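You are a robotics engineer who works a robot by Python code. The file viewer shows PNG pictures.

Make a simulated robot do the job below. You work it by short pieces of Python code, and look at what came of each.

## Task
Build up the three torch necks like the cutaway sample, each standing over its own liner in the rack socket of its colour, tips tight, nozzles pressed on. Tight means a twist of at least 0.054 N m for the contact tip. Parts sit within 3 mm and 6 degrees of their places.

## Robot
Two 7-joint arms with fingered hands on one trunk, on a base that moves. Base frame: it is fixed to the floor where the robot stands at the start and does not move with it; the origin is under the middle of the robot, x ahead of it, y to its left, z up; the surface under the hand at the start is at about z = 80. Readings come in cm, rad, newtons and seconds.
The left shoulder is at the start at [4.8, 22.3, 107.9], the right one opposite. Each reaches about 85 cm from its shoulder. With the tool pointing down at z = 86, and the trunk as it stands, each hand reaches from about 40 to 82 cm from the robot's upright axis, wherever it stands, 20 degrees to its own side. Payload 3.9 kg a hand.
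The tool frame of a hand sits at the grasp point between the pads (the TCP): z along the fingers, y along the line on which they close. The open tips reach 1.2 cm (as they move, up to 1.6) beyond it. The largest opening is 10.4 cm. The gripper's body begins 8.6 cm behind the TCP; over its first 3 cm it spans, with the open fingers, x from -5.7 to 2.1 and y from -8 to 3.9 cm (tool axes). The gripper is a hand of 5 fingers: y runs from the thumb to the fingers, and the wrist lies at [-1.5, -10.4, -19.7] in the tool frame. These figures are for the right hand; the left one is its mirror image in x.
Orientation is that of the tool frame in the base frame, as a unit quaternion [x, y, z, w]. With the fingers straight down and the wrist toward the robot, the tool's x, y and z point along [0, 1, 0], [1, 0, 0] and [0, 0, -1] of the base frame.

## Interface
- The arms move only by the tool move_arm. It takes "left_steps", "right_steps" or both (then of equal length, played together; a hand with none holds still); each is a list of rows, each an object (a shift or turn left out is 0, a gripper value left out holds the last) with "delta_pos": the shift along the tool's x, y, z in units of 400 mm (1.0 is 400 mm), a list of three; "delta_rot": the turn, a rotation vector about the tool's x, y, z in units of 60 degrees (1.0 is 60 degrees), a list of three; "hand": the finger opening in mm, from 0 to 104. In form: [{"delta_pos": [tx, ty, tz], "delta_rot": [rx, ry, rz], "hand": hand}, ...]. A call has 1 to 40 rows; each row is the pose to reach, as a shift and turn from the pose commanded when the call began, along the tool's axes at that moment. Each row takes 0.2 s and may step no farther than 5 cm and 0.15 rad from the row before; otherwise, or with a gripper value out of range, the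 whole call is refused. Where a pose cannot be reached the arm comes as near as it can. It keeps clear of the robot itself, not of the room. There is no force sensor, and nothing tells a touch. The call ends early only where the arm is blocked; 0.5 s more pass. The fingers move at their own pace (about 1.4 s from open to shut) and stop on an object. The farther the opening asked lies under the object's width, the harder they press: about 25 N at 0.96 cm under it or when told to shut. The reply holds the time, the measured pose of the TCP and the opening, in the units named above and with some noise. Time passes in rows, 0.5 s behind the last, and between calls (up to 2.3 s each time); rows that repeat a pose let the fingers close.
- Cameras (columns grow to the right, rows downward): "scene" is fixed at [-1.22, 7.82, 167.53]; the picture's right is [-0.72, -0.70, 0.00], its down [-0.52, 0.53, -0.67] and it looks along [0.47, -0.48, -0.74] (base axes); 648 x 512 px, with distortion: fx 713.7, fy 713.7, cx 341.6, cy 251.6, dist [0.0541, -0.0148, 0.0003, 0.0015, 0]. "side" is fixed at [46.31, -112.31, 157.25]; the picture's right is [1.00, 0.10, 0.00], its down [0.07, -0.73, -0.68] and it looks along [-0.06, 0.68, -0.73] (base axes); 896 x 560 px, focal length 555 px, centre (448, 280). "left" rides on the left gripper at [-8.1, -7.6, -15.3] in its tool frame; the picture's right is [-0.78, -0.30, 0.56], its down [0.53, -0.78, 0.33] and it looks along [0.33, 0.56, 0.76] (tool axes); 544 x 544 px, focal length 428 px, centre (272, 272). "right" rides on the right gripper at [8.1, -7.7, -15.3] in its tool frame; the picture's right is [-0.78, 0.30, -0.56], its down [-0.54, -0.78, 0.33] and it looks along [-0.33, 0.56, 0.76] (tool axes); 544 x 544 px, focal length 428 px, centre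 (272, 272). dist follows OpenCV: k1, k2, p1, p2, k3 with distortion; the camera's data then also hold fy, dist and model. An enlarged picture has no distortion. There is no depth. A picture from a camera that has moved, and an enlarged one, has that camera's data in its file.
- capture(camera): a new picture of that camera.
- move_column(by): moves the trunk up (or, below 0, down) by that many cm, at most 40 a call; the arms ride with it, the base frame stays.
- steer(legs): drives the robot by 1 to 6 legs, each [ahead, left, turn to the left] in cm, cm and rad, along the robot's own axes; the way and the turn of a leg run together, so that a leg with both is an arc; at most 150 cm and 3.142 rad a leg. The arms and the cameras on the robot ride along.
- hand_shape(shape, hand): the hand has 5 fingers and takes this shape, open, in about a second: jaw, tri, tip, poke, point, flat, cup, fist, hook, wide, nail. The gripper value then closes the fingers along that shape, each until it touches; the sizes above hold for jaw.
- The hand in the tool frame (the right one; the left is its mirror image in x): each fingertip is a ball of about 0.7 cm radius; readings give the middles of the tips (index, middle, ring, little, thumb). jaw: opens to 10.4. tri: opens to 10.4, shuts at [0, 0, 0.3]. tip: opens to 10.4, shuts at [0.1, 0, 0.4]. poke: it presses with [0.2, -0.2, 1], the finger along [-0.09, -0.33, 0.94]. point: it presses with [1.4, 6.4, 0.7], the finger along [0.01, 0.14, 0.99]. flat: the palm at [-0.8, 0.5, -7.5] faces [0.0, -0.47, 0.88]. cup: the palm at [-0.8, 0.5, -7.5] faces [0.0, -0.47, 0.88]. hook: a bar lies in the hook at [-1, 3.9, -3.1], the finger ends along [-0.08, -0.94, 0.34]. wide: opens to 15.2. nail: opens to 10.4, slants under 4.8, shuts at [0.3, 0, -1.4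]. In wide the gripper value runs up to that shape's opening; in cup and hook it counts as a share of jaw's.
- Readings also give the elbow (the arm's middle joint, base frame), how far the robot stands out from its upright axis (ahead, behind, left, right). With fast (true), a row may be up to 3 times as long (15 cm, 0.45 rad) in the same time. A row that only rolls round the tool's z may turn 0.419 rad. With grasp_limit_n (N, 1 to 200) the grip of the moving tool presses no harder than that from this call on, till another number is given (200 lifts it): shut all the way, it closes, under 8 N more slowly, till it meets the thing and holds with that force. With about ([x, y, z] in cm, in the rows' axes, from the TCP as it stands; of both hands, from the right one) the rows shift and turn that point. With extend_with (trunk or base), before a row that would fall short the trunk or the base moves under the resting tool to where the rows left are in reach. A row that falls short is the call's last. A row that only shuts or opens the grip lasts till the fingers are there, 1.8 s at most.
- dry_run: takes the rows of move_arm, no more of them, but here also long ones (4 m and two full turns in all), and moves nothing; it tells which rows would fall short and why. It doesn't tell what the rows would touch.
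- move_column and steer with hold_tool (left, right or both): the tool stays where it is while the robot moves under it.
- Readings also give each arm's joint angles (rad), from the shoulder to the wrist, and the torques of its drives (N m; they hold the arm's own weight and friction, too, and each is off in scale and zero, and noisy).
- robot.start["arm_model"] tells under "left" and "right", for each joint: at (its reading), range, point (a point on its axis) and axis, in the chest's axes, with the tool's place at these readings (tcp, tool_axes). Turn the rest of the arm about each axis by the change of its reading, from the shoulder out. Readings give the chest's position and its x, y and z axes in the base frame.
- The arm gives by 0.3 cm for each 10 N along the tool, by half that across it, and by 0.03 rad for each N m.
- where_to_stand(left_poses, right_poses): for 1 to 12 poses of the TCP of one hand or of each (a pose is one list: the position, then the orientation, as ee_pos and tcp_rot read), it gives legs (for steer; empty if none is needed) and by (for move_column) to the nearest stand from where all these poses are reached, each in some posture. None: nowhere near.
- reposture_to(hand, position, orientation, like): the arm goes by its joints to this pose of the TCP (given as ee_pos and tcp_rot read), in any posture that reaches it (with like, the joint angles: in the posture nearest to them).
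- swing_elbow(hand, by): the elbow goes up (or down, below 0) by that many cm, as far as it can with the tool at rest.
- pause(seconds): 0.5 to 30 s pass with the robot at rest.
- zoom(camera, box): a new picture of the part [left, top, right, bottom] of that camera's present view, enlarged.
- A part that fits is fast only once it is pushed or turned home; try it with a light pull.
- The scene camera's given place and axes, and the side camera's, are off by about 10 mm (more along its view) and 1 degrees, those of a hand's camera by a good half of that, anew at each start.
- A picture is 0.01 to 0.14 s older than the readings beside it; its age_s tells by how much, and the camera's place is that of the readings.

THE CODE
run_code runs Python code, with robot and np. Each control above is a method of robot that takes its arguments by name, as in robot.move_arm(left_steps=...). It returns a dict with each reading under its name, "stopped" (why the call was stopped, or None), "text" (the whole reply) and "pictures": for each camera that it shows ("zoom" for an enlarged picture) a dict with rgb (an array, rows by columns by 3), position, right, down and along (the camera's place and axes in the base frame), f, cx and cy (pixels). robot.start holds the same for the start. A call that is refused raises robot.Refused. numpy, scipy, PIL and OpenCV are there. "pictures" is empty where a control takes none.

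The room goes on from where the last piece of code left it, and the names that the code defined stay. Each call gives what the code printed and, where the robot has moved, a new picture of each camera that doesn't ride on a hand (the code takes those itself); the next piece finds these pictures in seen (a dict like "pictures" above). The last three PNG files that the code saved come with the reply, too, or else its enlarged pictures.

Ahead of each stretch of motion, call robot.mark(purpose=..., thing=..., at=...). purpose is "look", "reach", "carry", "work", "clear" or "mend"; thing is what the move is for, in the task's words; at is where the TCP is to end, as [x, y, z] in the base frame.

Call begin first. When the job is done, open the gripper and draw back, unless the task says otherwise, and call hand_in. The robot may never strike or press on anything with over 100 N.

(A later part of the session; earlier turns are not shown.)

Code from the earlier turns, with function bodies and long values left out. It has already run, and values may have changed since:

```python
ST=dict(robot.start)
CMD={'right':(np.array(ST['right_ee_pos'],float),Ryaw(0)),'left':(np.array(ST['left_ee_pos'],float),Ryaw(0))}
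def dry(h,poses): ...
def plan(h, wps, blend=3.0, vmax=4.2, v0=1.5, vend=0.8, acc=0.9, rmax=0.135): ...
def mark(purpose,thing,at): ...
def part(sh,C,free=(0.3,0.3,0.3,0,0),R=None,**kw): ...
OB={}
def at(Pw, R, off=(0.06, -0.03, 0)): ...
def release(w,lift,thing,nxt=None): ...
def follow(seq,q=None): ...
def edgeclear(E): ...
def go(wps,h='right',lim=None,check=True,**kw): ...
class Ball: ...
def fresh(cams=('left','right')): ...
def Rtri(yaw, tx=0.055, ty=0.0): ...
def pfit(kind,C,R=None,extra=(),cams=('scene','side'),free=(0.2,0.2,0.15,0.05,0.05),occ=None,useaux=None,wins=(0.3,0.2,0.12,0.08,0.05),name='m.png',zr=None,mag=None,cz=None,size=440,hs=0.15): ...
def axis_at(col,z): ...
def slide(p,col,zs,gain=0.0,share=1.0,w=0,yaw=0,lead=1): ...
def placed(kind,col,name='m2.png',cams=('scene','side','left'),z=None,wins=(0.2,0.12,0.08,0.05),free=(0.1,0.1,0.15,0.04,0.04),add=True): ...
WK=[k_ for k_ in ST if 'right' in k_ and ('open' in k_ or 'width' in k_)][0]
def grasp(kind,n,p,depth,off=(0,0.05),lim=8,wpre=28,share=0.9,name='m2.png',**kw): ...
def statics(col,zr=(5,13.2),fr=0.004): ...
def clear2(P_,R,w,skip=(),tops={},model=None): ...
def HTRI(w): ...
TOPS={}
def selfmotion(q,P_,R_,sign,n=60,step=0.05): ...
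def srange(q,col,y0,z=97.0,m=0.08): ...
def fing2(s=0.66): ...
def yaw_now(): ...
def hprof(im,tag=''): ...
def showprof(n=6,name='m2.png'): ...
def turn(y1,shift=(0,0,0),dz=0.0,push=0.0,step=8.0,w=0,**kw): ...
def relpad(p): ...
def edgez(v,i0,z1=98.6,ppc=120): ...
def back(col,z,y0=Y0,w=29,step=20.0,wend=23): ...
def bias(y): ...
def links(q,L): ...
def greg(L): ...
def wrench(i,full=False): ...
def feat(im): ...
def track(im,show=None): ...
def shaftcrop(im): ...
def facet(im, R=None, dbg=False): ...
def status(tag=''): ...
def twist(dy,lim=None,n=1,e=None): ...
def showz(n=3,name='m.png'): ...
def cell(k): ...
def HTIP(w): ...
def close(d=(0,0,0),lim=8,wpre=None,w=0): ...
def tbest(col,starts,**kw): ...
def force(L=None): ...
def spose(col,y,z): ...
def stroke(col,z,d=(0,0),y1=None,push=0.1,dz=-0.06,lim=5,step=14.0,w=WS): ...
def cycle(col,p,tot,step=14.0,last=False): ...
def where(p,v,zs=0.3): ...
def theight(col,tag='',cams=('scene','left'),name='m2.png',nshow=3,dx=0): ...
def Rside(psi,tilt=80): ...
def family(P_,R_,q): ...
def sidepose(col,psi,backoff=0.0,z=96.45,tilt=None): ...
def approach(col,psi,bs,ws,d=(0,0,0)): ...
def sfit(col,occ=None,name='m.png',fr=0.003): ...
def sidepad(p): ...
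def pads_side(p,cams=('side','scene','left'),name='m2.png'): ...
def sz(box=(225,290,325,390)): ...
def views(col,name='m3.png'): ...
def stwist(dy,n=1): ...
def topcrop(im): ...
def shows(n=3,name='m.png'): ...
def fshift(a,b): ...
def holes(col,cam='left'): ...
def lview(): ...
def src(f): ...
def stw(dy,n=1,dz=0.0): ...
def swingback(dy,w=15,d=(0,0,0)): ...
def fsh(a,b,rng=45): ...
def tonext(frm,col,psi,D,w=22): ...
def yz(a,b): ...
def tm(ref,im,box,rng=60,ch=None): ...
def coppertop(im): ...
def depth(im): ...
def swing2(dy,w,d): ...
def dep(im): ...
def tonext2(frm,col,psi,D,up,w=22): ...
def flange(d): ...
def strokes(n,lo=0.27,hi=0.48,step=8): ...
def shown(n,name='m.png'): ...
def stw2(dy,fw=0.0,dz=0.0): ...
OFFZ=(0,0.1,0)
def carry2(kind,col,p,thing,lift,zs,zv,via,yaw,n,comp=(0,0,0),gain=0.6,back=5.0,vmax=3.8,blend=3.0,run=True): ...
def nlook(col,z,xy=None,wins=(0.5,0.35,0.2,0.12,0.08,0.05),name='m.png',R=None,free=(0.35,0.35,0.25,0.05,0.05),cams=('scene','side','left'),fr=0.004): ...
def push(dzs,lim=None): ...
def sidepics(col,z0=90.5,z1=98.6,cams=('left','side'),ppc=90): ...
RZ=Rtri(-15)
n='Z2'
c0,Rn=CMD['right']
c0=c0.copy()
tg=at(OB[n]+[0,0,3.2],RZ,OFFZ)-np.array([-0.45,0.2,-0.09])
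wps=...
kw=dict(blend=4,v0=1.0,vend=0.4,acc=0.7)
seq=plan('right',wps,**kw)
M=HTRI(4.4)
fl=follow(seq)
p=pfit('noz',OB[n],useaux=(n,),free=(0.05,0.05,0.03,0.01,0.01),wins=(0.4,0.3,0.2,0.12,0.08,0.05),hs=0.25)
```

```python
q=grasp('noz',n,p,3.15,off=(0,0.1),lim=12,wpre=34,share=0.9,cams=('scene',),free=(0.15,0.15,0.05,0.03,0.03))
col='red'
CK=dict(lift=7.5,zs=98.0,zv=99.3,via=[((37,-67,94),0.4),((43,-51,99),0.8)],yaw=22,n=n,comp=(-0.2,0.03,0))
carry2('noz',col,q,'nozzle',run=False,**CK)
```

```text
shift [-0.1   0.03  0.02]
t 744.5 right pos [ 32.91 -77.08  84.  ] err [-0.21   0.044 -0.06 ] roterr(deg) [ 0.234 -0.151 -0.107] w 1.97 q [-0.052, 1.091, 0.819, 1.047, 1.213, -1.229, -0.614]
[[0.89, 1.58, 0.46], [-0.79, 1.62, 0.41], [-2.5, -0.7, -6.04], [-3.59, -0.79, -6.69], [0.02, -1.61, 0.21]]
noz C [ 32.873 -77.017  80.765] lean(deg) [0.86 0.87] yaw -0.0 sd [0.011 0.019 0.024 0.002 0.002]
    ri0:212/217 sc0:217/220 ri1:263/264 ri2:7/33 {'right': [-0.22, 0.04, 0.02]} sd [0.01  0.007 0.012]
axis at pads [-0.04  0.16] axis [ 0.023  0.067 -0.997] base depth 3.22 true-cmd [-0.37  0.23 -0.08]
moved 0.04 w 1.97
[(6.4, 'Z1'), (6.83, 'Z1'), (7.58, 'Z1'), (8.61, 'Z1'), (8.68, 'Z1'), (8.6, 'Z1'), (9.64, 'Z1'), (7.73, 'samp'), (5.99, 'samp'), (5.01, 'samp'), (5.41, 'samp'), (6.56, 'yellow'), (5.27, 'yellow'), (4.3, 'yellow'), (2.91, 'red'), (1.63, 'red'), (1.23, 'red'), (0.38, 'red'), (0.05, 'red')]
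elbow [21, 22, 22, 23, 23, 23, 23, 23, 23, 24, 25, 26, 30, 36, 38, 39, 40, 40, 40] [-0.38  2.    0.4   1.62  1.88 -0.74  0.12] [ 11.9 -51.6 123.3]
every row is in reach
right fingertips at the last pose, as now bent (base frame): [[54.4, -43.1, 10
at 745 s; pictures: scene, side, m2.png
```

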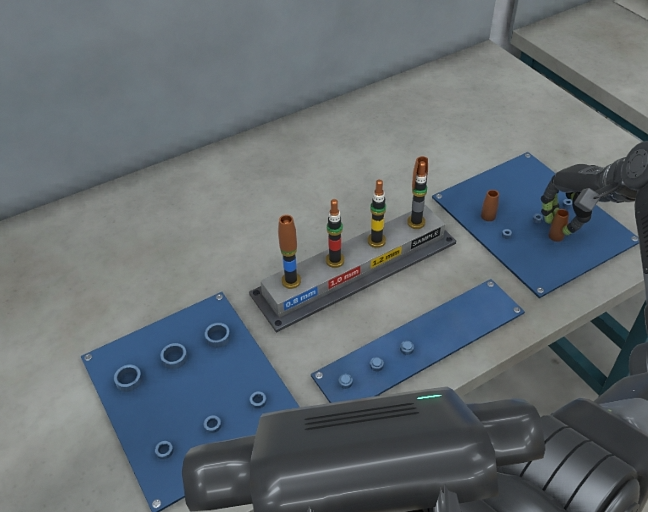

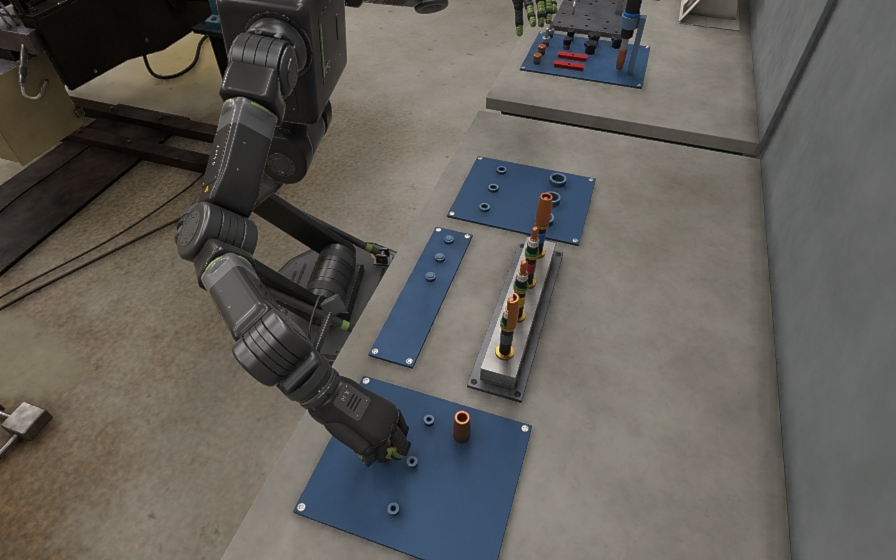

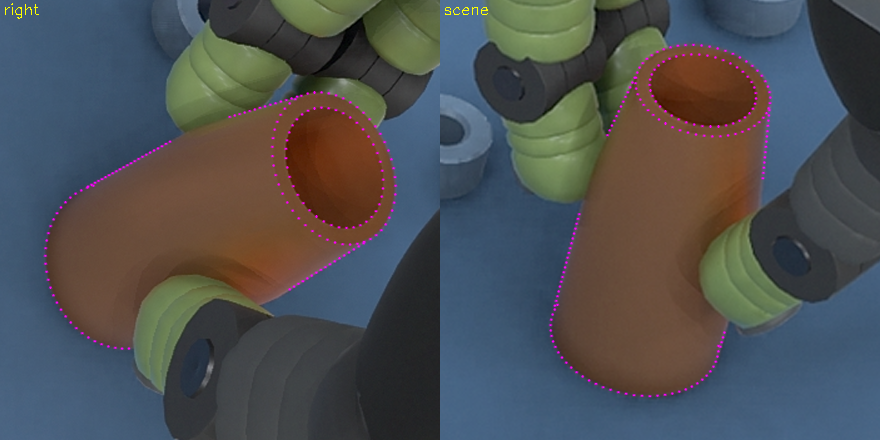

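```python
carry2('noz',col,q,'nozzle',run=True,**CK)
p=nlook(col,98.1)
```

```text
[(6.4, 'Z1'), (6.83, 'Z1'), (7.58, 'Z1'), (8.61, 'Z1'), (8.68, 'Z1'), (8.6, 'Z1'), (9.64, 'Z1'), (7.73, 'samp'), (5.99, 'samp'), (5.01, 'samp'), (5.41, 'samp'), (6.56, 'yellow'), (5.27, 'yellow'), (4.3, 'yellow'), (2.91, 'red'), (1.63, 'red'), (1.23, 'red'), (0.38, 'red'), (0.05, 'red')]
elbow [21, 22, 22, 23, 23, 23, 23, 23, 23, 24, 25, 26, 30, 36, 38, 39, 40, 40, 40] [-0.38  2.    0.4   1.62  1.88 -0.74  0.12] [ 11.9 -51.6 123.3]
every row is in reach
right fingertips at the last pose, as now bent (base frame): [[54.4, -43.1, 10
t 748.8 right pos [ 52.96 -44.17 101.23] err [-0.127 -0.018 -0.066] roterr(deg) [ 0.207 -0.008 -0.082] w 1.87 q [-0.408, 1.958, 0.475, 1.627, 1.822, -0.791, 0.148]
[[0.89, 1.58, 0.46], [-0.91, 1.49, 0.46], [-2.53, -0.33, -6.54], [-3.7, -0.65, -7.09], [0.05, -1.67, 0.37]] [11.59, -52.56, 122.0]
noz C [ 53.056 -44.243  98.053] lean(deg) [-1.62  0.2 ] yaw 0.0 sd [0.005 0.007 0.006 0.001 0.002]
neck C [ 53.007 -44.081  82.007] lean(deg) [-0.11 -0.22] yaw -0.0 sd [0. 0.]
    ri0:209/210 ri1:147/221 ri2:88/101 ri3:78/101 ri4:85/107 ri5:24/50 sc0:209/218 sc1:65/260 sc2:93/104 sc3:97/112 sc4:84/109 sc5:50/77 si0:120/223 si1:114/262 si2:80/104 si3:91/111 si4:87/108 si5:34/72 le0:185/229 le1:49/268 le2:80/110 le3:80/109 le4:81/104 le5:43/105 {'left': [-0.04, 0.05, 0.09], 'right': [-0.1, -0.04, 0.1]} sd [0.01  0.047 0.013 0.01  0.008 0.02 ]
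axis at pads [-0.07  0.14] axis [ 0.022  0.034 -0.999] base depth 3.29 true-cmd [-0.28 -0.04  0.04]
off axis [ 0.009 -0.091] z 98.053 above seat 5.548 neck top pushed [-0.05  0.    0.  ] in neck [ 0.08 -0.1 ]
at 749 s; pictures: scene, side, m.png
```

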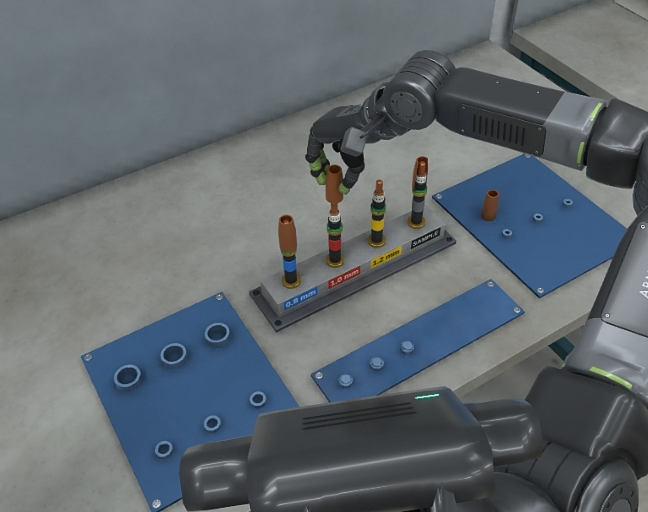

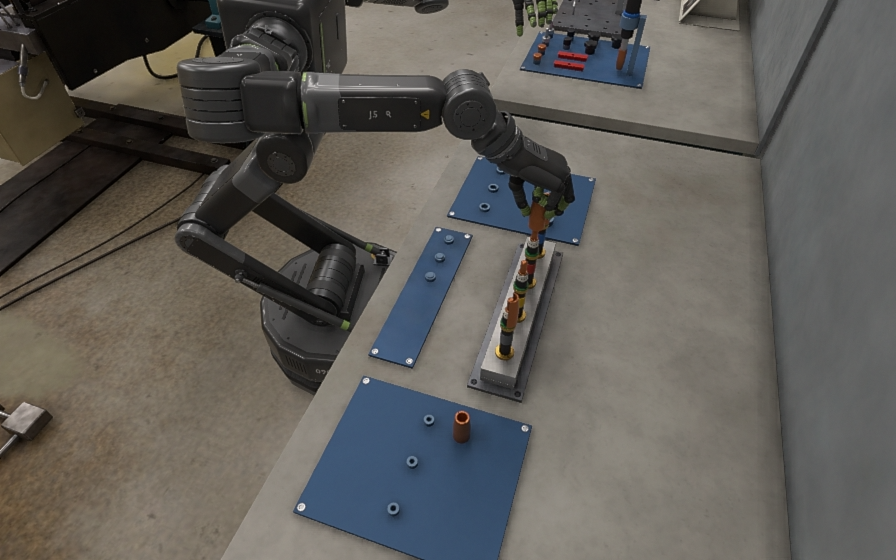

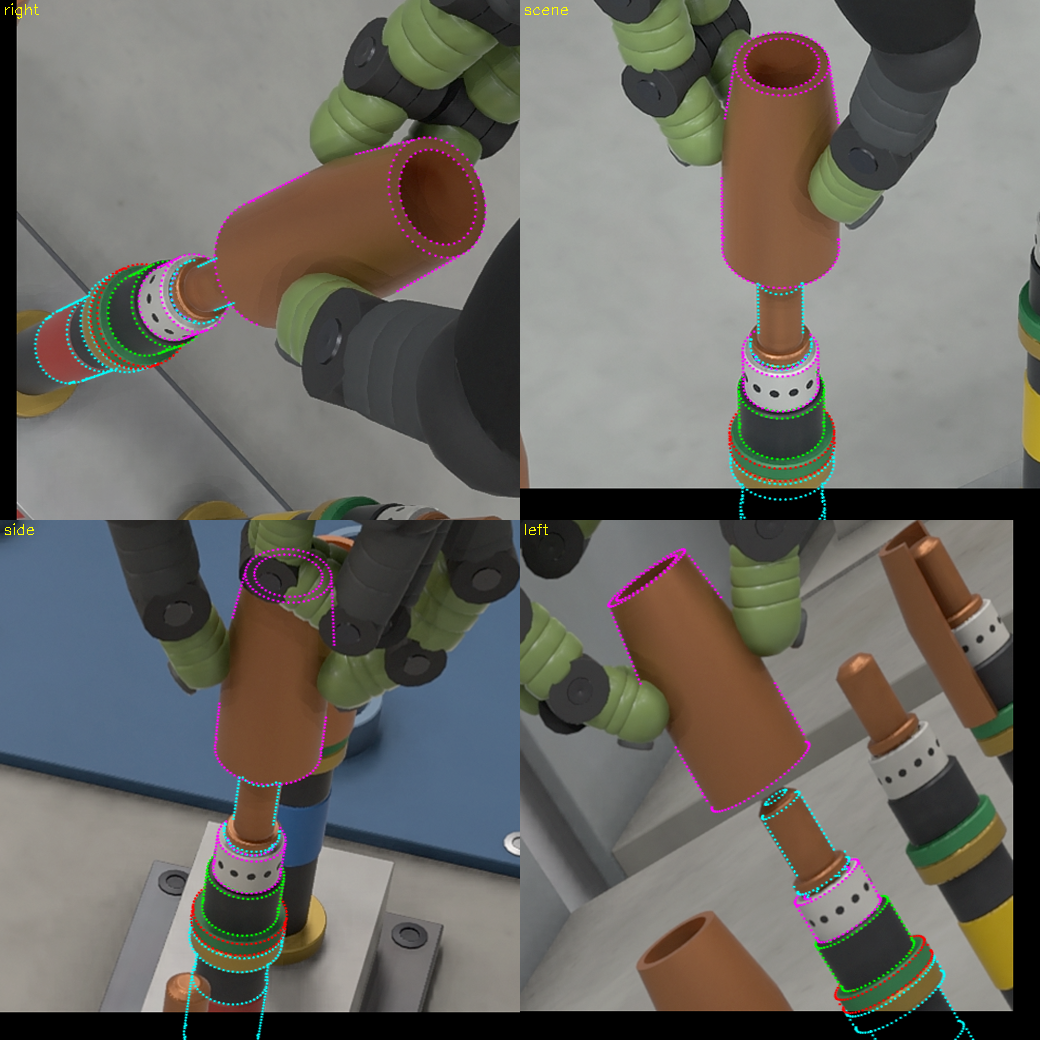

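```python
slide(p,col,[97.6,96.6,95.7,95.1,94.6,94.2],gain=0.8,share=0.85,lead=2)
print(force().round(1))
p=nlook(col,94.2)
```

```text
t 750.2 right pos [ 52.96 -44.12  97.55] err [-0.183 -0.054  0.109] roterr(deg) [ 0.305 -0.15  -0.229] w 1.77 q [-0.482, 1.958, 0.452, 1.637, 1.799, -0.716, 0.162]
[-0.6  0.2 -0.3]
noz C [ 53.031 -44.163  94.238] lean(deg) [ 0.33 -1.05] yaw 0.0 sd [0.005 0.007 0.005 0.001 0.002]
neck C [ 53.007 -44.081  82.007] lean(deg) [ 0.01 -0.38] yaw -0.0 sd [0. 0.]
    ri0:205/211 ri1:174/233 ri2:73/124 sc0:210/218 sc1:217/264 sc2:86/143 si0:139/224 si1:183/264 si2:96/145 le0:198/231 le1:213/275 le2:61/130 {'left': [-0.05, 0.06, 0.08], 'right': [-0.1, -0.04, 0.15]} sd [0.011 0.05  0.016 0.012 0.009 0.023]
axis at pads [-0.1   0.14] axis [ 0.003  0.046 -0.999] base depth 3.27 true-cmd [-0.26 -0.08  0.06]
off axis [-0.007 -0.028] z 94.238 above seat 1.733 neck top pushed [-0.03 -0.03  0.  ] in neck [ 0.02 -0.  ]
at 750 s; pictures: scene, side, m.png
```

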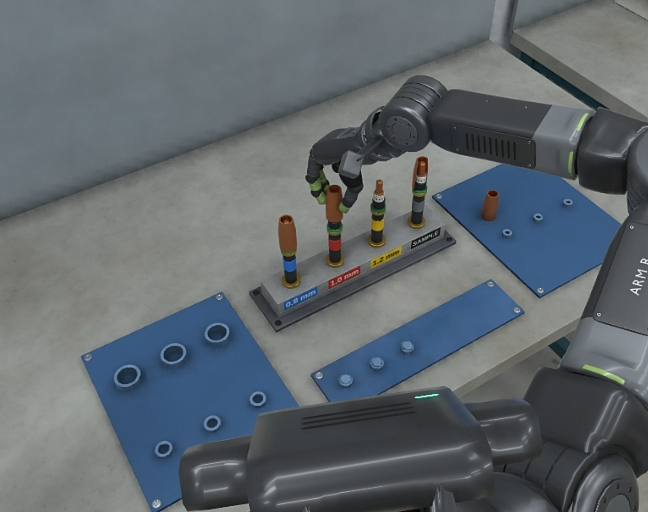

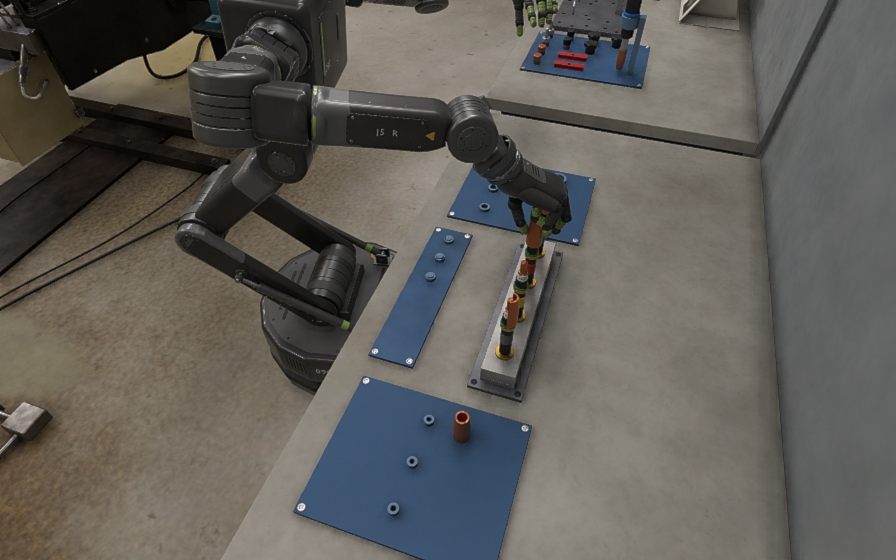

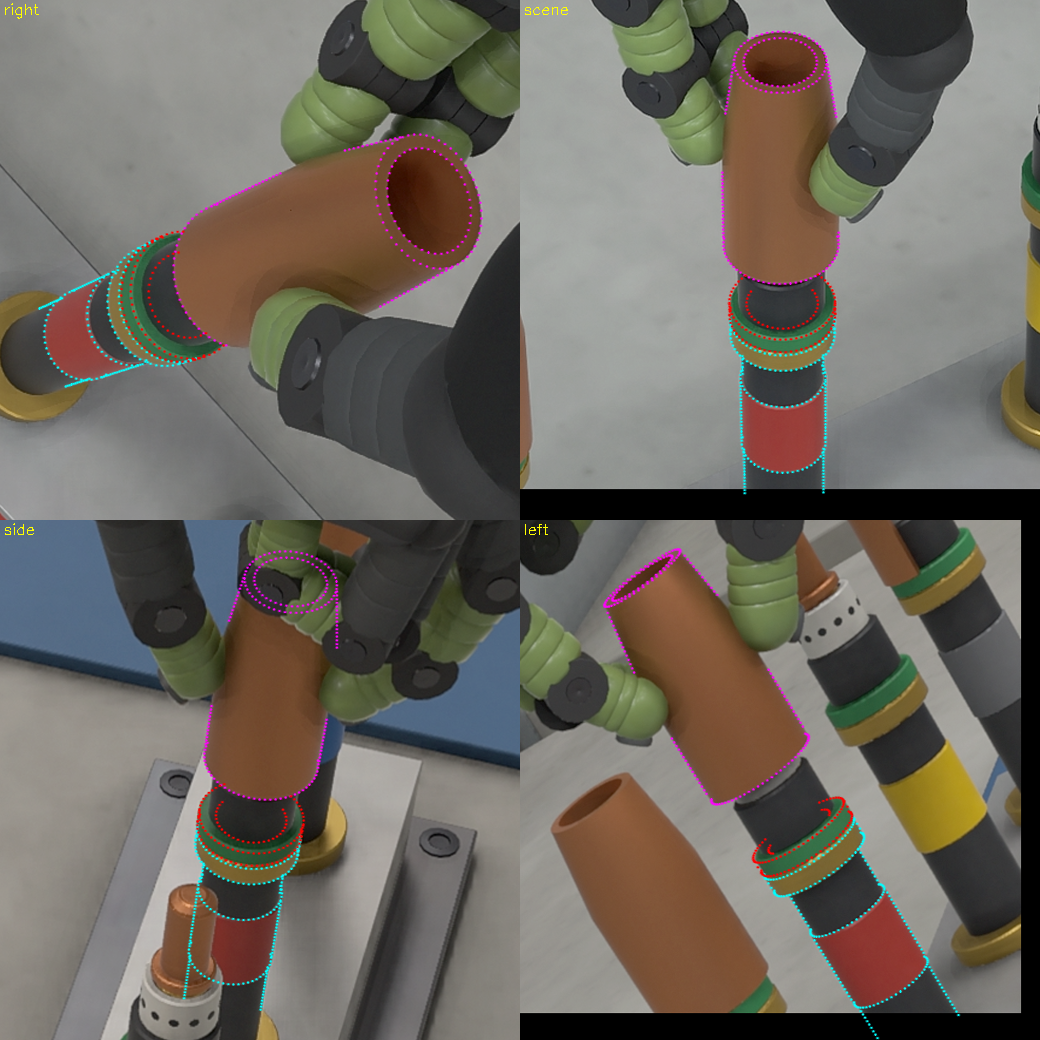

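```python
mark('work','nozzle',CMD['right'][0]-[0,0,3.05])
push([0.3,0.6,0.9,1.2],25)
F=force()
if abs(F[2])<4 and np.hypot(F[0],F[1])<3:
    push([0.4,0.8,1.15,1.5,1.85],25)
    p=nlook(col,92.5)
else:
    p=nlook(col,93.2)
print(CMD['right'][0])
```

```text
t 751.5 right pos [ 53.12 -44.12  96.36] err [-0.023 -0.054  0.119] roterr(deg) [ 0.15  -0.323 -0.072] w 1.6 q [-0.506, 1.96, 0.447, 1.641, 1.789, -0.686, 0.173]
F [-0.1 -0.1  2.3] [0.99, 1.48, 0.36] [-0.87, 1.62, 0.42] [-0.18, -1.62, 0.35]
t 752.9 right pos [ 53.03 -43.88  95.46] err [-0.113  0.186  1.069] roterr(deg) [ 0.024 -0.981  0.081] w 1.66 q [-0.529, 1.958, 0.44, 1.648, 1.768, -0.646, 0.185]
F [-1.4 -1.6 12.3] [0.99, 1.48, 0.36] [-0.87, 1.48, 0.3] [-0.03, -1.78, 0.25]
noz C [ 53.107 -44.056  92.471] lean(deg) [0.93 2.07] yaw -0.0 sd [0.005 0.007 0.005 0.001 0.002]
neck C [ 53.007 -44.081  82.007] lean(deg) [0.49 0.  ] yaw 0.0 sd [0. 0.]
    ri0:195/207 ri1:158/217 ri2:22/38 sc0:202/212 sc1:229/263 sc2:37/64 si0:137/223 si1:184/264 si2:57/74 le0:196/230 le1:248/274 le2:54/81 {'left': [-0.21, 0.06, 0.17], 'right': [-0.15, 0.13, 0.04]} sd [0.012 0.056 0.018 0.014 0.01  0.024]
axis at pads [-0.12  0.16] axis [ 0.049  0.077 -0.996] base depth 3.11 true-cmd [-0.18  0.2   1.19]
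off axis [0.074 0.071] z 92.471 above seat -0.034 neck top pushed [0.08 0.06 0.  ] in neck [0.01 0.02]
[ 53.143 -44.066  94.391]
at 753 s; pictures: scene, side, m.png
```

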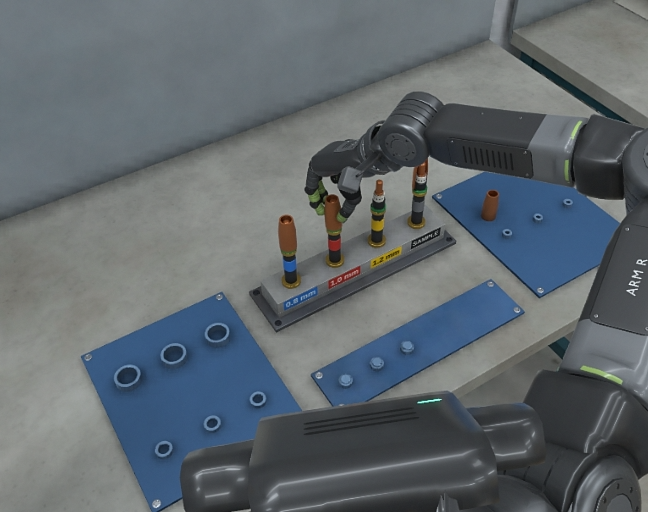

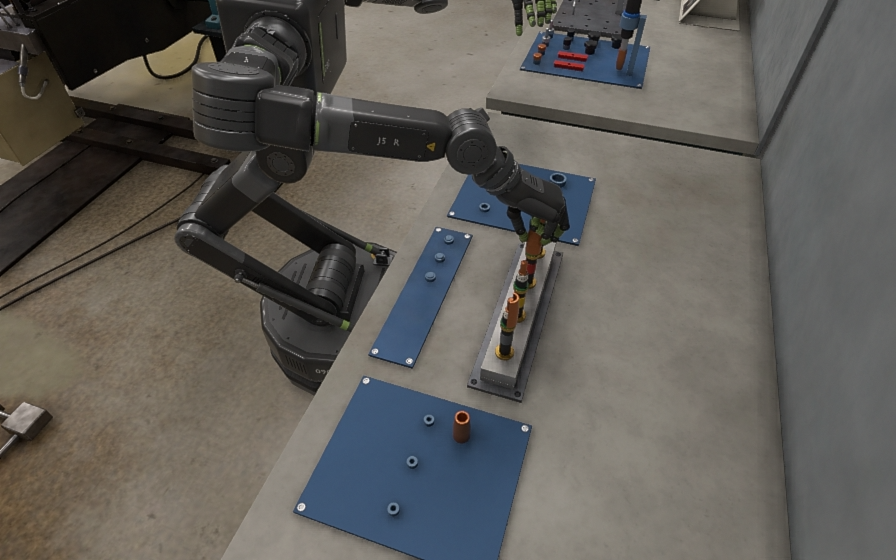

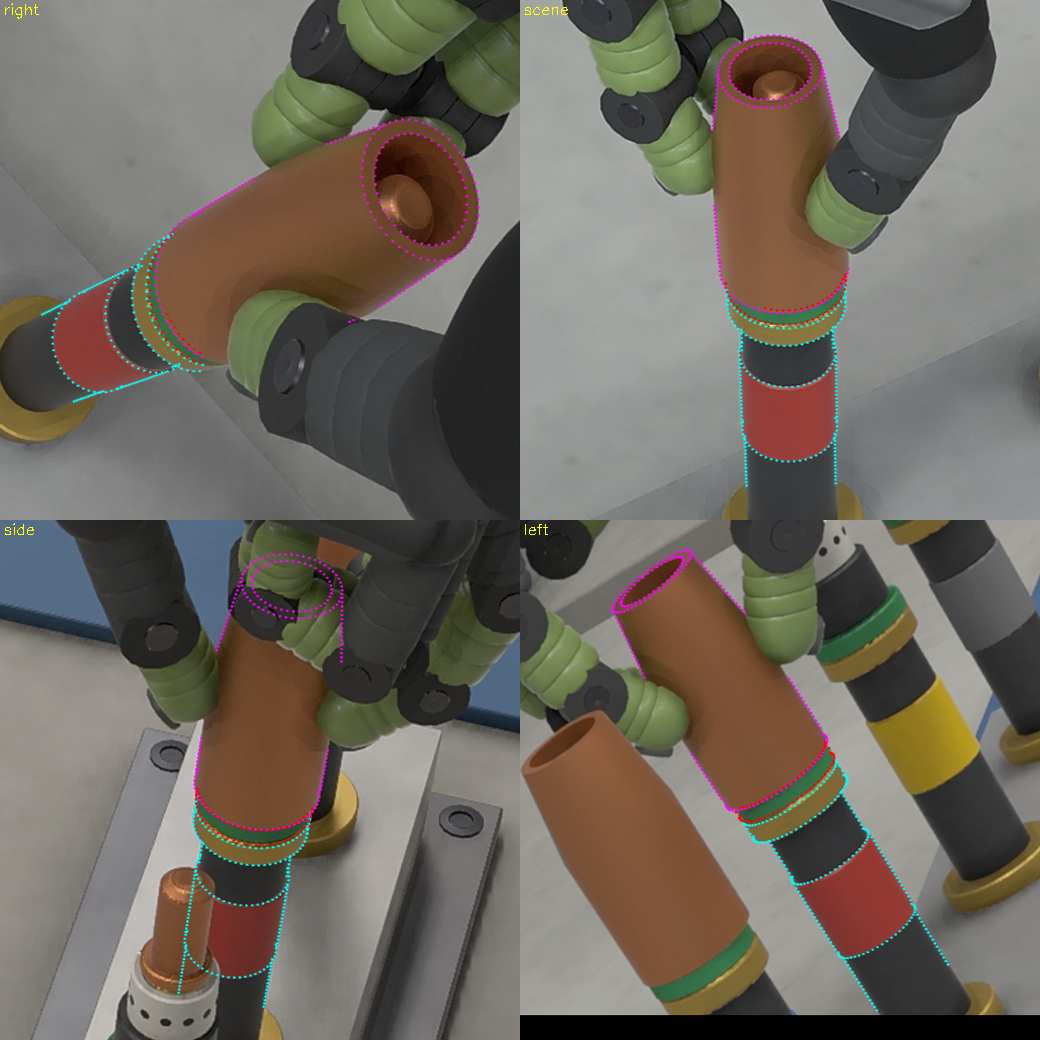

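```python
push([-0.5,-1.0,-1.5])
a=axis_at(col,92.6)
def pulltest(col):
    pn=part('noz',axis_at(col,92.65),(0.15,0.15,0.3,0.04,0.04),name='noz')
    st=statics(col,zr=(4,9.9),fr=0.004)[:1]
    nk=st[0]; print({k:(v if k in('free','zr') else None) for k,v in nk.items()})
    return pn,nk
p=nlook(col,92.65); pn,nk=pulltest(col)
```

```text
t 753.8 right pos [ 53.   -44.    95.63] err [-0.143  0.066 -0.261] roterr(deg) [ 0.292  0.011 -0.066] w 1.58 q [-0.517, 1.958, 0.442, 1.646, 1.78, -0.67, 0.178]
F [-0.4 -0.2 -2.5] [0.99, 1.48, 0.36] [-0.87, 1.48, 0.3] [0.12, -1.69, 0.23]
noz C [ 53.064 -44.106  92.475] lean(deg) [0.59 1.5 ] yaw -0.0 sd [0.005 0.007 0.005 0.001 0.002]
neck C [ 53.007 -44.081  82.007] lean(deg) [ 0.26 -0.28] yaw 0.0 sd [0. 0.]
    ri0:203/206 ri1:155/217 ri2:24/37 sc0:205/214 sc1:229/263 sc2:36/64 si0:135/223 si1:187/264 si2:55/75 le0:200/229 le1:246/275 le2:56/83 {'left': [-0.03, 0.06, 0.07], 'right': [-0.04, 0.07, 0.12]} sd [0.012 0.054 0.018 0.014 0.011 0.025]
axis at pads [-0.11  0.12] axis [ 0.046  0.053 -0.998] base depth 3.2 true-cmd [-0.19  0.12 -0.21]
off axis [0.031 0.022] z 92.475 above seat -0.03 neck top pushed [ 0.03 -0.01  0.  ] in neck [0.01 0.03]
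{'sh': None, 'C': None, 'R': None, 'free': array([0.   , 0.   , 0.   , 0.004, 0.004, 0.   ]), 'name': None, 'zr': (4, 9.9)}
at 754 s; pictures: scene, side, m.png
```

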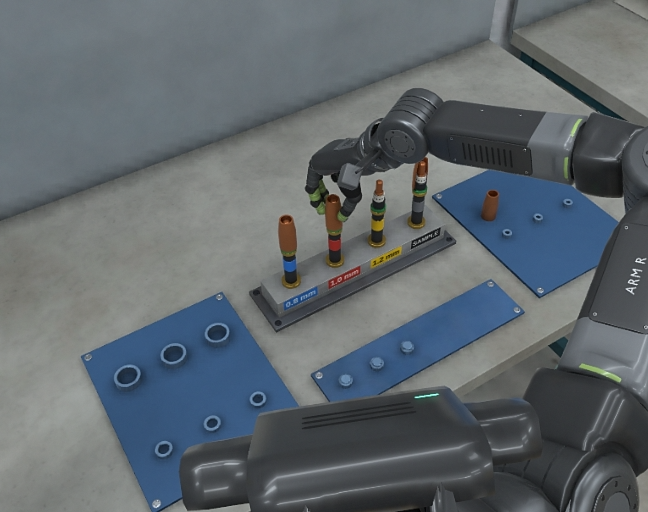

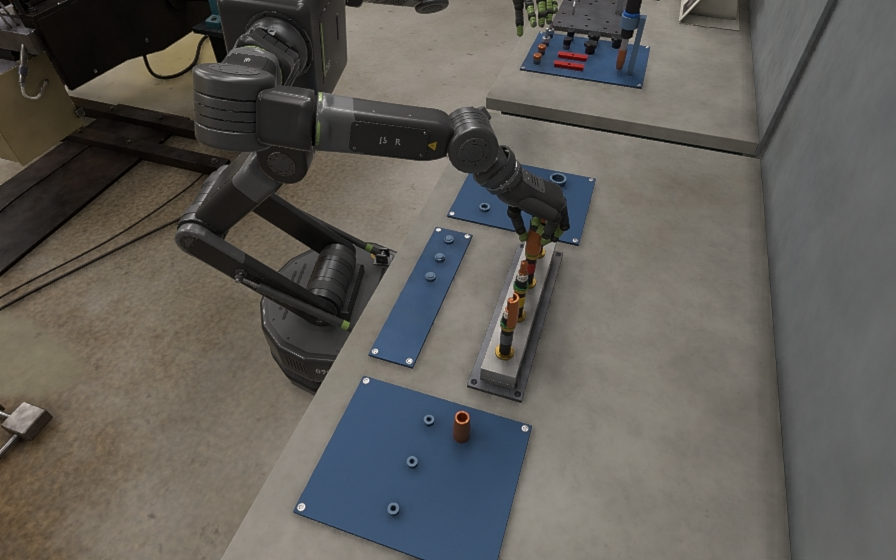

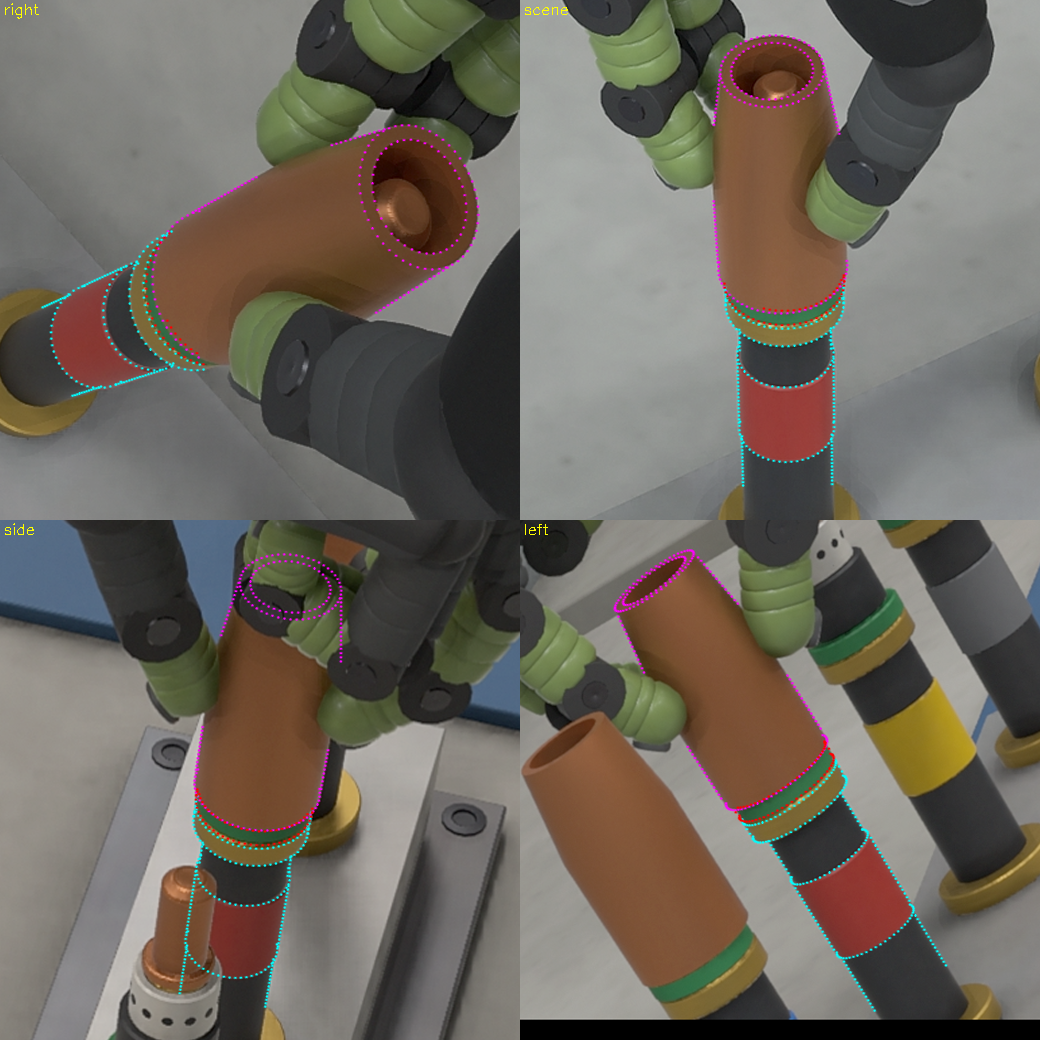

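```python
TOPS['red']=(97.9,0)
n='Z1'; c0,Rn=CMD['right']; c0=c0.copy()
tg=at(OB[n]+[0,0,3.2],RZ,OFFZ)-np.array([-0.37,0.18,-0.1])
wps=[(c0+[0,0,4.8],Rn,44),(np.array([43.5,-54,101.]),Rtri(-2),44),(np.array([42.5,-66,96.]),Rtri(-11),44),(tg+[0,0,5.5],RZ,44),(tg,RZ,44)]
kw=dict(blend=4,v0=1.0,vend=0.4,acc=0.7); seq=plan('right',wps,**kw)
M=HTRI(4.4); cl=[]
for P_,R_,w in seq: c_=clear2(P_,R_,0,(n,),TOPS,M)[0][:2]; cl.append(c_[0]); print(P_.round(1),c_)
fl=follow(seq); print([round(float(edgeclear(E))) for q_,E in fl],fl[-1][0].round(2),fl[-1][1].round(1))
if min(cl[3:])>1.5 and min(cl)>0.4:
    release(44,4.8,'nozzle')
    mark('reach','nozzle',tg); go(wps,**kw); fresh()
    p=pfit('noz',OB[n],useaux=(n,),free=(0.05,0.05,0.03,0.01,0.01),wins=(0.4,0.3,0.2,0.12,0.08,0.05),hs=0.25)
    qr=placed('noz','red',add=False)
```

```text
[ 53.1 -44.1  96.8] (0.67, 'red')
[ 53.1 -44.1  98.7] (0.74, 'red')
[ 52.1 -45.2 100.6] (1.87, 'red')
[ 49.6 -47.7 100.8] (2.26, 'red')
[ 46.8 -50.5 100.9] (2.65, 'yellow')
[ 44.4 -53.7 100.7] (3.93, 'yellow')
[ 43.2 -57.3  99.6] (2.17, 'samp')
[ 42.9 -60.9  98.1] (1.36, 'samp')
[ 42.7 -64.6  96.5] (3.35, 'samp')
[ 43.  -67.8  94.2] (6.23, 'samp')
[ 43.6 -70.5  91.8] (8.79, 'samp')
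[ 44.1 -72.4  89.5] (9.41, 'rack')
[ 44.2 -73.   87.2] (9.0, 'samp')
[ 44.2 -73.   85.5] (8.5, 'samp')
[ 44.2 -73.   84.4] (8.31, 'samp')
[ 44.2 -73.   84. ] (8.27, 'samp')
[37, 38, 38, 36, 32, 26, 24, 24, 24, 24, 24, 23, 21, 21, 20, 20] [ 0.37  1.22  0.09  0.96  1.33 -1.01 -0.4 ] [  8.8 -52.9 101.1]
at 754 s; pictures: none, as the robot has not moved
```

```python
wps=[(c0+[0,0,4.8],Rn,44),(np.array([42.5,-54,101.3]),Rtri(-2),44),(np.array([41.3,-66.5,97.5]),Rtri(-11),44),(tg+[0,0,5.5],RZ,44),(tg,RZ,44)]
seq=plan('right',wps,**kw); cl=[clear2(P_,R_,0,(n,),TOPS,M)[0][0] for P_,R_,w in seq]; print(cl)
if min(cl[3:])>1.9 and min(cl)>0.4:
    release(44,4.8,'nozzle')
    mark('reach','nozzle',tg); go(wps,**kw); fresh()
    p=pfit('noz',OB[n],useaux=(n,),free=(0.05,0.05,0.03,0.01,0.01),wins=(0.4,0.3,0.2,0.12,0.08,0.05),hs=0.25)
    qr=placed('noz','red',add=False)
```

```text
[0.67, 0.78, 1.91, 2.43, 3.07, 4.84, 3.31, 2.89, 4.68, 7.06, 9.19, 9.56, 9.04, 8.51, 8.31, 8.27]
t 755.5 right pos [ 53.15 -44.21  95.77] err [ 0.007 -0.144 -0.121] roterr(deg) [ 0.14  -0.161 -0.07 ] w 4.35 q [-0.517, 1.96, 0.443, 1.644, 1.78, -0.672, 0.18]
t 759.1 right pos [ 44.04 -72.94  83.91] err [-0.188  0.02  -0.133] roterr(deg) [ 0.139 -0.22   0.052] w 4.35 q [0.333, 1.237, 0.077, 0.983, 1.365, -0.986, -0.384]
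noz C [ 43.949 -72.775  80.782] lean(deg) [-0.16  0.24] yaw 0.0 sd [0.008 0.012 0.014 0.002 0.002]
    ri0:250/263 sc0:244/253 si0:28/265 ri1:33/33 {'right': [-0.1, -0.0, -0.05]} sd [0.01  0.013 0.019]
axis at pads [ 0.04 -0.02] axis [ 0.007  0.054 -0.999] base depth 3.04 true-cmd [-0.3   0.16 -0.21]
noz C [ 53.032 -44.124  92.472] lean(deg) [0.24 1.46] yaw -0.0 sd [0.005 0.007 0.004 0.001 0.002]
neck C [ 53.007 -44.081  82.007] lean(deg) [ 0.07 -0.32] yaw -0.0 sd [0. 0.]
    sc0:258/266 sc1:118/148 sc2:37/65 sc5:9/37 si0:262/265 si1:122/149 si2:56/74 si5:11/23 le0:248/266 le1:139/160 le2:56/84 {'left': [-0.08, 0.0, 0.08]} sd [0.012 0.058 0.018]
red noz off [-0.001  0.003] above seat -0.033
at 759 s; pictures: scene, side, m.png, m2.png
```

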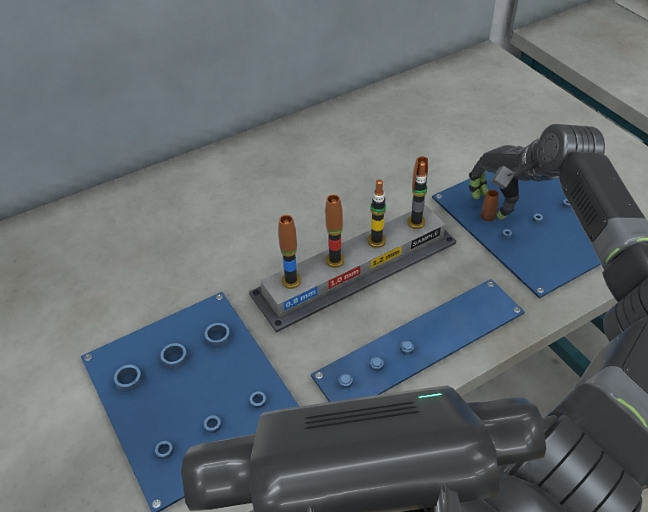

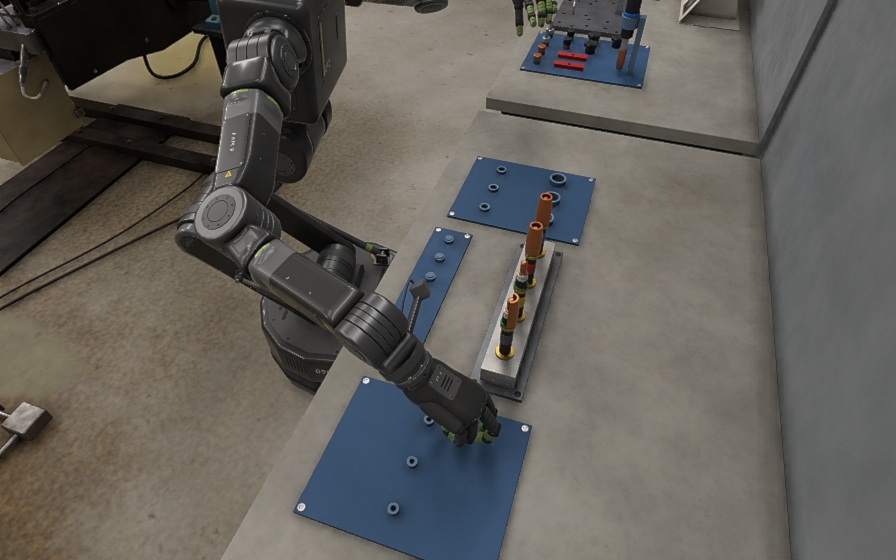

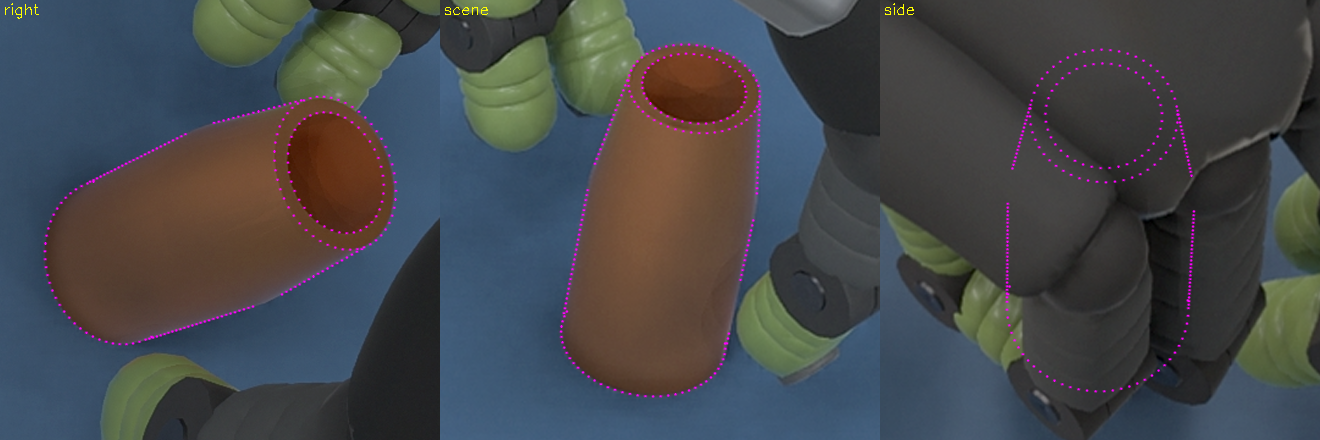

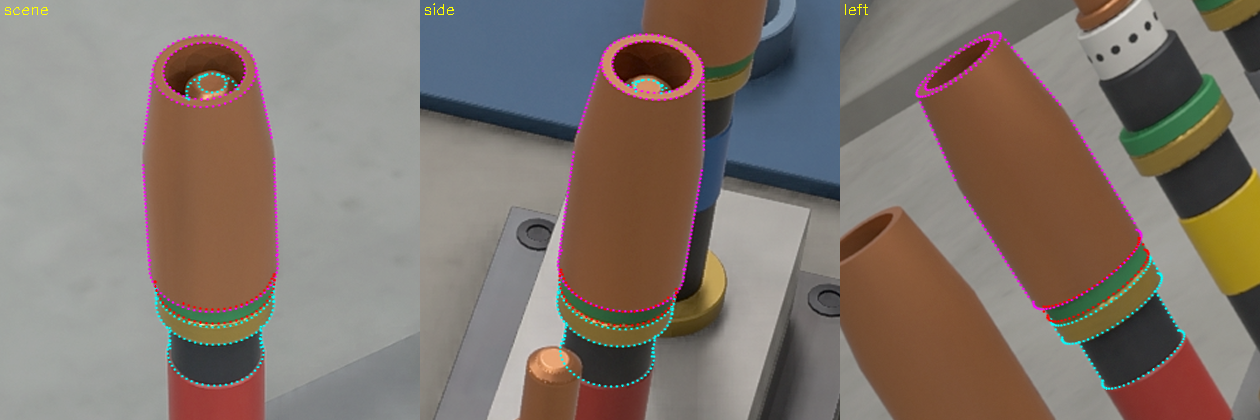

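```python
q=grasp('noz',n,p,3.15,off=(0,0.1),lim=12,wpre=34,share=0.9,cams=('scene',),free=(0.15,0.15,0.05,0.03,0.03))
col='yellow'
CK=dict(lift=7.5,zs=98.0,zv=99.3,via=[((42,-67,95),0.35),((42.5,-57,99.2),0.75)],yaw=20,n=n,comp=(-0.15,0.05,0))
carry2('noz',col,q,'nozzle',run=False,**CK)
```

```text
shift [-0.09  0.06  0.07]
t 760.7 right pos [ 44.1  -72.93  84.02] err [-0.036 -0.033 -0.098] roterr(deg) [ 0.139 -0.22   0.052] w 2.05 q [0.323, 1.241, 0.084, 0.99, 1.368, -0.986, -0.379]
[[0.89, 1.63, 0.43], [-0.88, 1.53, 0.33], [-2.52, -0.75, -5.77], [-3.54, -0.81, -6.44], [0.12, -1.79, 0.26]]
noz C [ 43.917 -72.774  80.783] lean(deg) [-0.17  0.2 ] yaw 0.0 sd [0.015 0.023 0.028 0.002 0.002]
    ri0:214/222 sc0:220/228 ri1:33/33 {'right': [-0.2, 0.06, 0.04]} sd [0.013 0.015 0.02 ]
axis at pads [-0.01  0.03] axis [ 0.006  0.054 -0.999] base depth 3.19 true-cmd [-0.27  0.16 -0.15]
moved 0.06 w 2.05
[(8.42, 'samp'), (8.67, 'rack'), (8.74, 'rack'), (9.18, 'rack'), (9.4, 'samp'), (7.39, 'samp'), (5.54, 'samp'), (4.15, 'samp'), (4.36, 'samp'), (4.57, 'samp'), (3.85, 'samp'), (2.77, 'yellow'), (1.58, 'yellow'), (1.2, 'yellow'), (0.37, 'yellow'), (0.05, 'yellow')]
elbow [21, 22, 22, 24, 25, 27, 26, 26, 26, 28, 32, 36, 38, 38, 38, 38] [-0.3   1.9   0.33  1.47  1.95 -0.83 -0.1 ] [  9.9 -53.  121.3]
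every row is in reach
right fingertips at the last pose, as now bent (base frame): [[52.7, -51.0, 10
at 761 s; pictures: scene, side, m2.png
```

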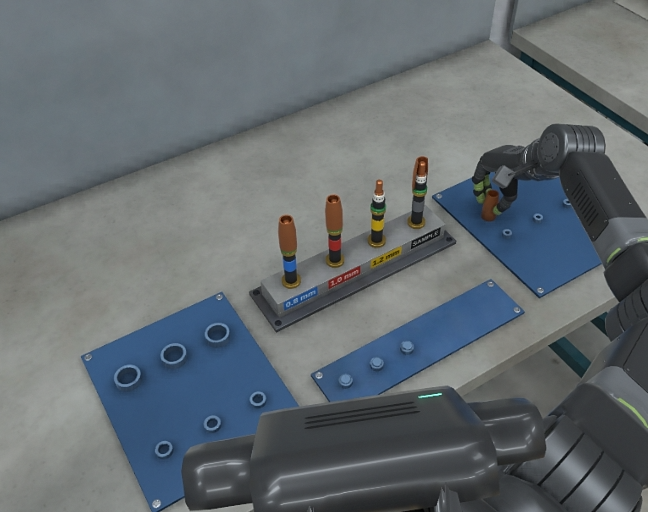

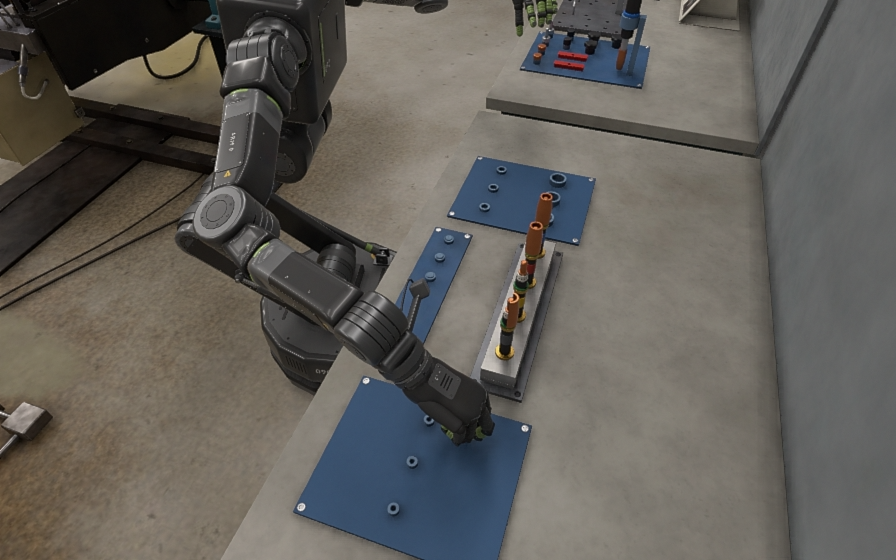

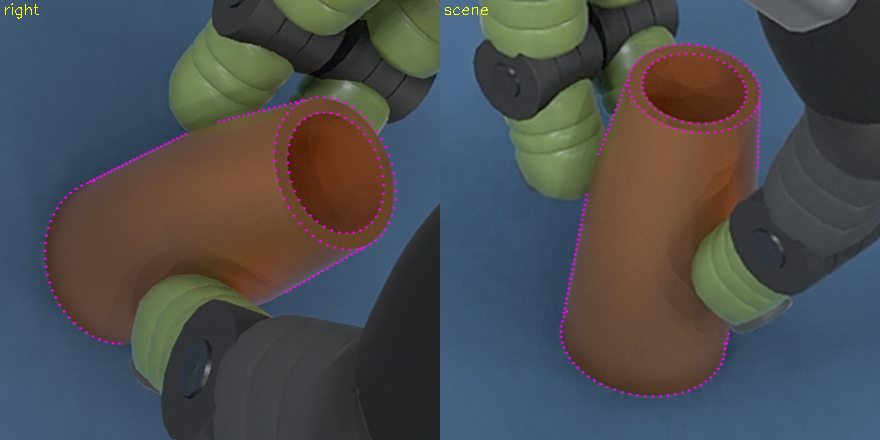

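```python
carry2('noz',col,q,'nozzle',run=True,**CK)
p=nlook(col,98.1)
```

```text
[(8.42, 'samp'), (8.67, 'rack'), (8.74, 'rack'), (9.18, 'rack'), (9.4, 'samp'), (7.39, 'samp'), (5.54, 'samp'), (4.15, 'samp'), (4.36, 'samp'), (4.57, 'samp'), (3.85, 'samp'), (2.77, 'yellow'), (1.58, 'yellow'), (1.2, 'yellow'), (0.37, 'yellow'), (0.05, 'yellow')]
elbow [21, 22, 22, 24, 25, 27, 26, 26, 26, 28, 32, 36, 38, 38, 38, 38] [-0.3   1.9   0.33  1.47  1.95 -0.83 -0.1 ] [  9.9 -53.  121.3]
every row is in reach
right fingertips at the last pose, as now bent (base frame): [[52.7, -51.0, 10
t 764.9 right pos [ 51.24 -52.04 101.32] err [-0.171 -0.116 -0.015] roterr(deg) [-0.049 -0.23  -0.056] w 1.91 q [-0.276, 1.888, 0.342, 1.487, 1.923, -0.848, -0.082]
[[0.89, 1.53, 0.4], [-0.88, 1.53, 0.33], [-2.53, -0.33, -6.59], [-3.64, -0.49, -7.08], [-0.01, -1.85, 0.16]] [9.21, -53.25, 120.3]
noz C [ 51.181 -52.01   98.054] lean(deg) [-0.23  0.19] yaw 0.0 sd [0.005 0.007 0.006 0.001 0.002]
neck C [ 51.279 -51.872  82.007] lean(deg) [ 0.1  -0.37] yaw 0.0 sd [0. 0.]
    ri0:213/216 ri1:139/219 ri2:94/101 ri3:61/99 ri4:61/107 ri5:28/44 sc0:214/223 sc1:70/262 sc2:97/104 sc3:70/112 sc4:71/109 sc5:55/75 si0:124/223 si1:131/257 si2:83/103 si3:52/101 si4:73/107 si5:55/70 le0:193/234 le1:74/263 le2:98/109 le3:80/107 le4:70/103 le5:71/104 {'left': [-0.06, 0.0, 0.07], 'right': [-0.03, -0.03, 0.08]} sd [0.009 0.051 0.013 0.01  0.008 0.02 ]
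axis at pads [-0.06  0.13] axis [ 0.004  0.053 -0.999] base depth 3.33 true-cmd [-0.4  -0.03  0.05]
off axis [-0.136 -0.067] z 98.054 above seat 5.549 neck top pushed [-0.   -0.03  0.  ] in neck [-0.13 -0.04]
at 765 s; pictures: scene, side, m.png
```

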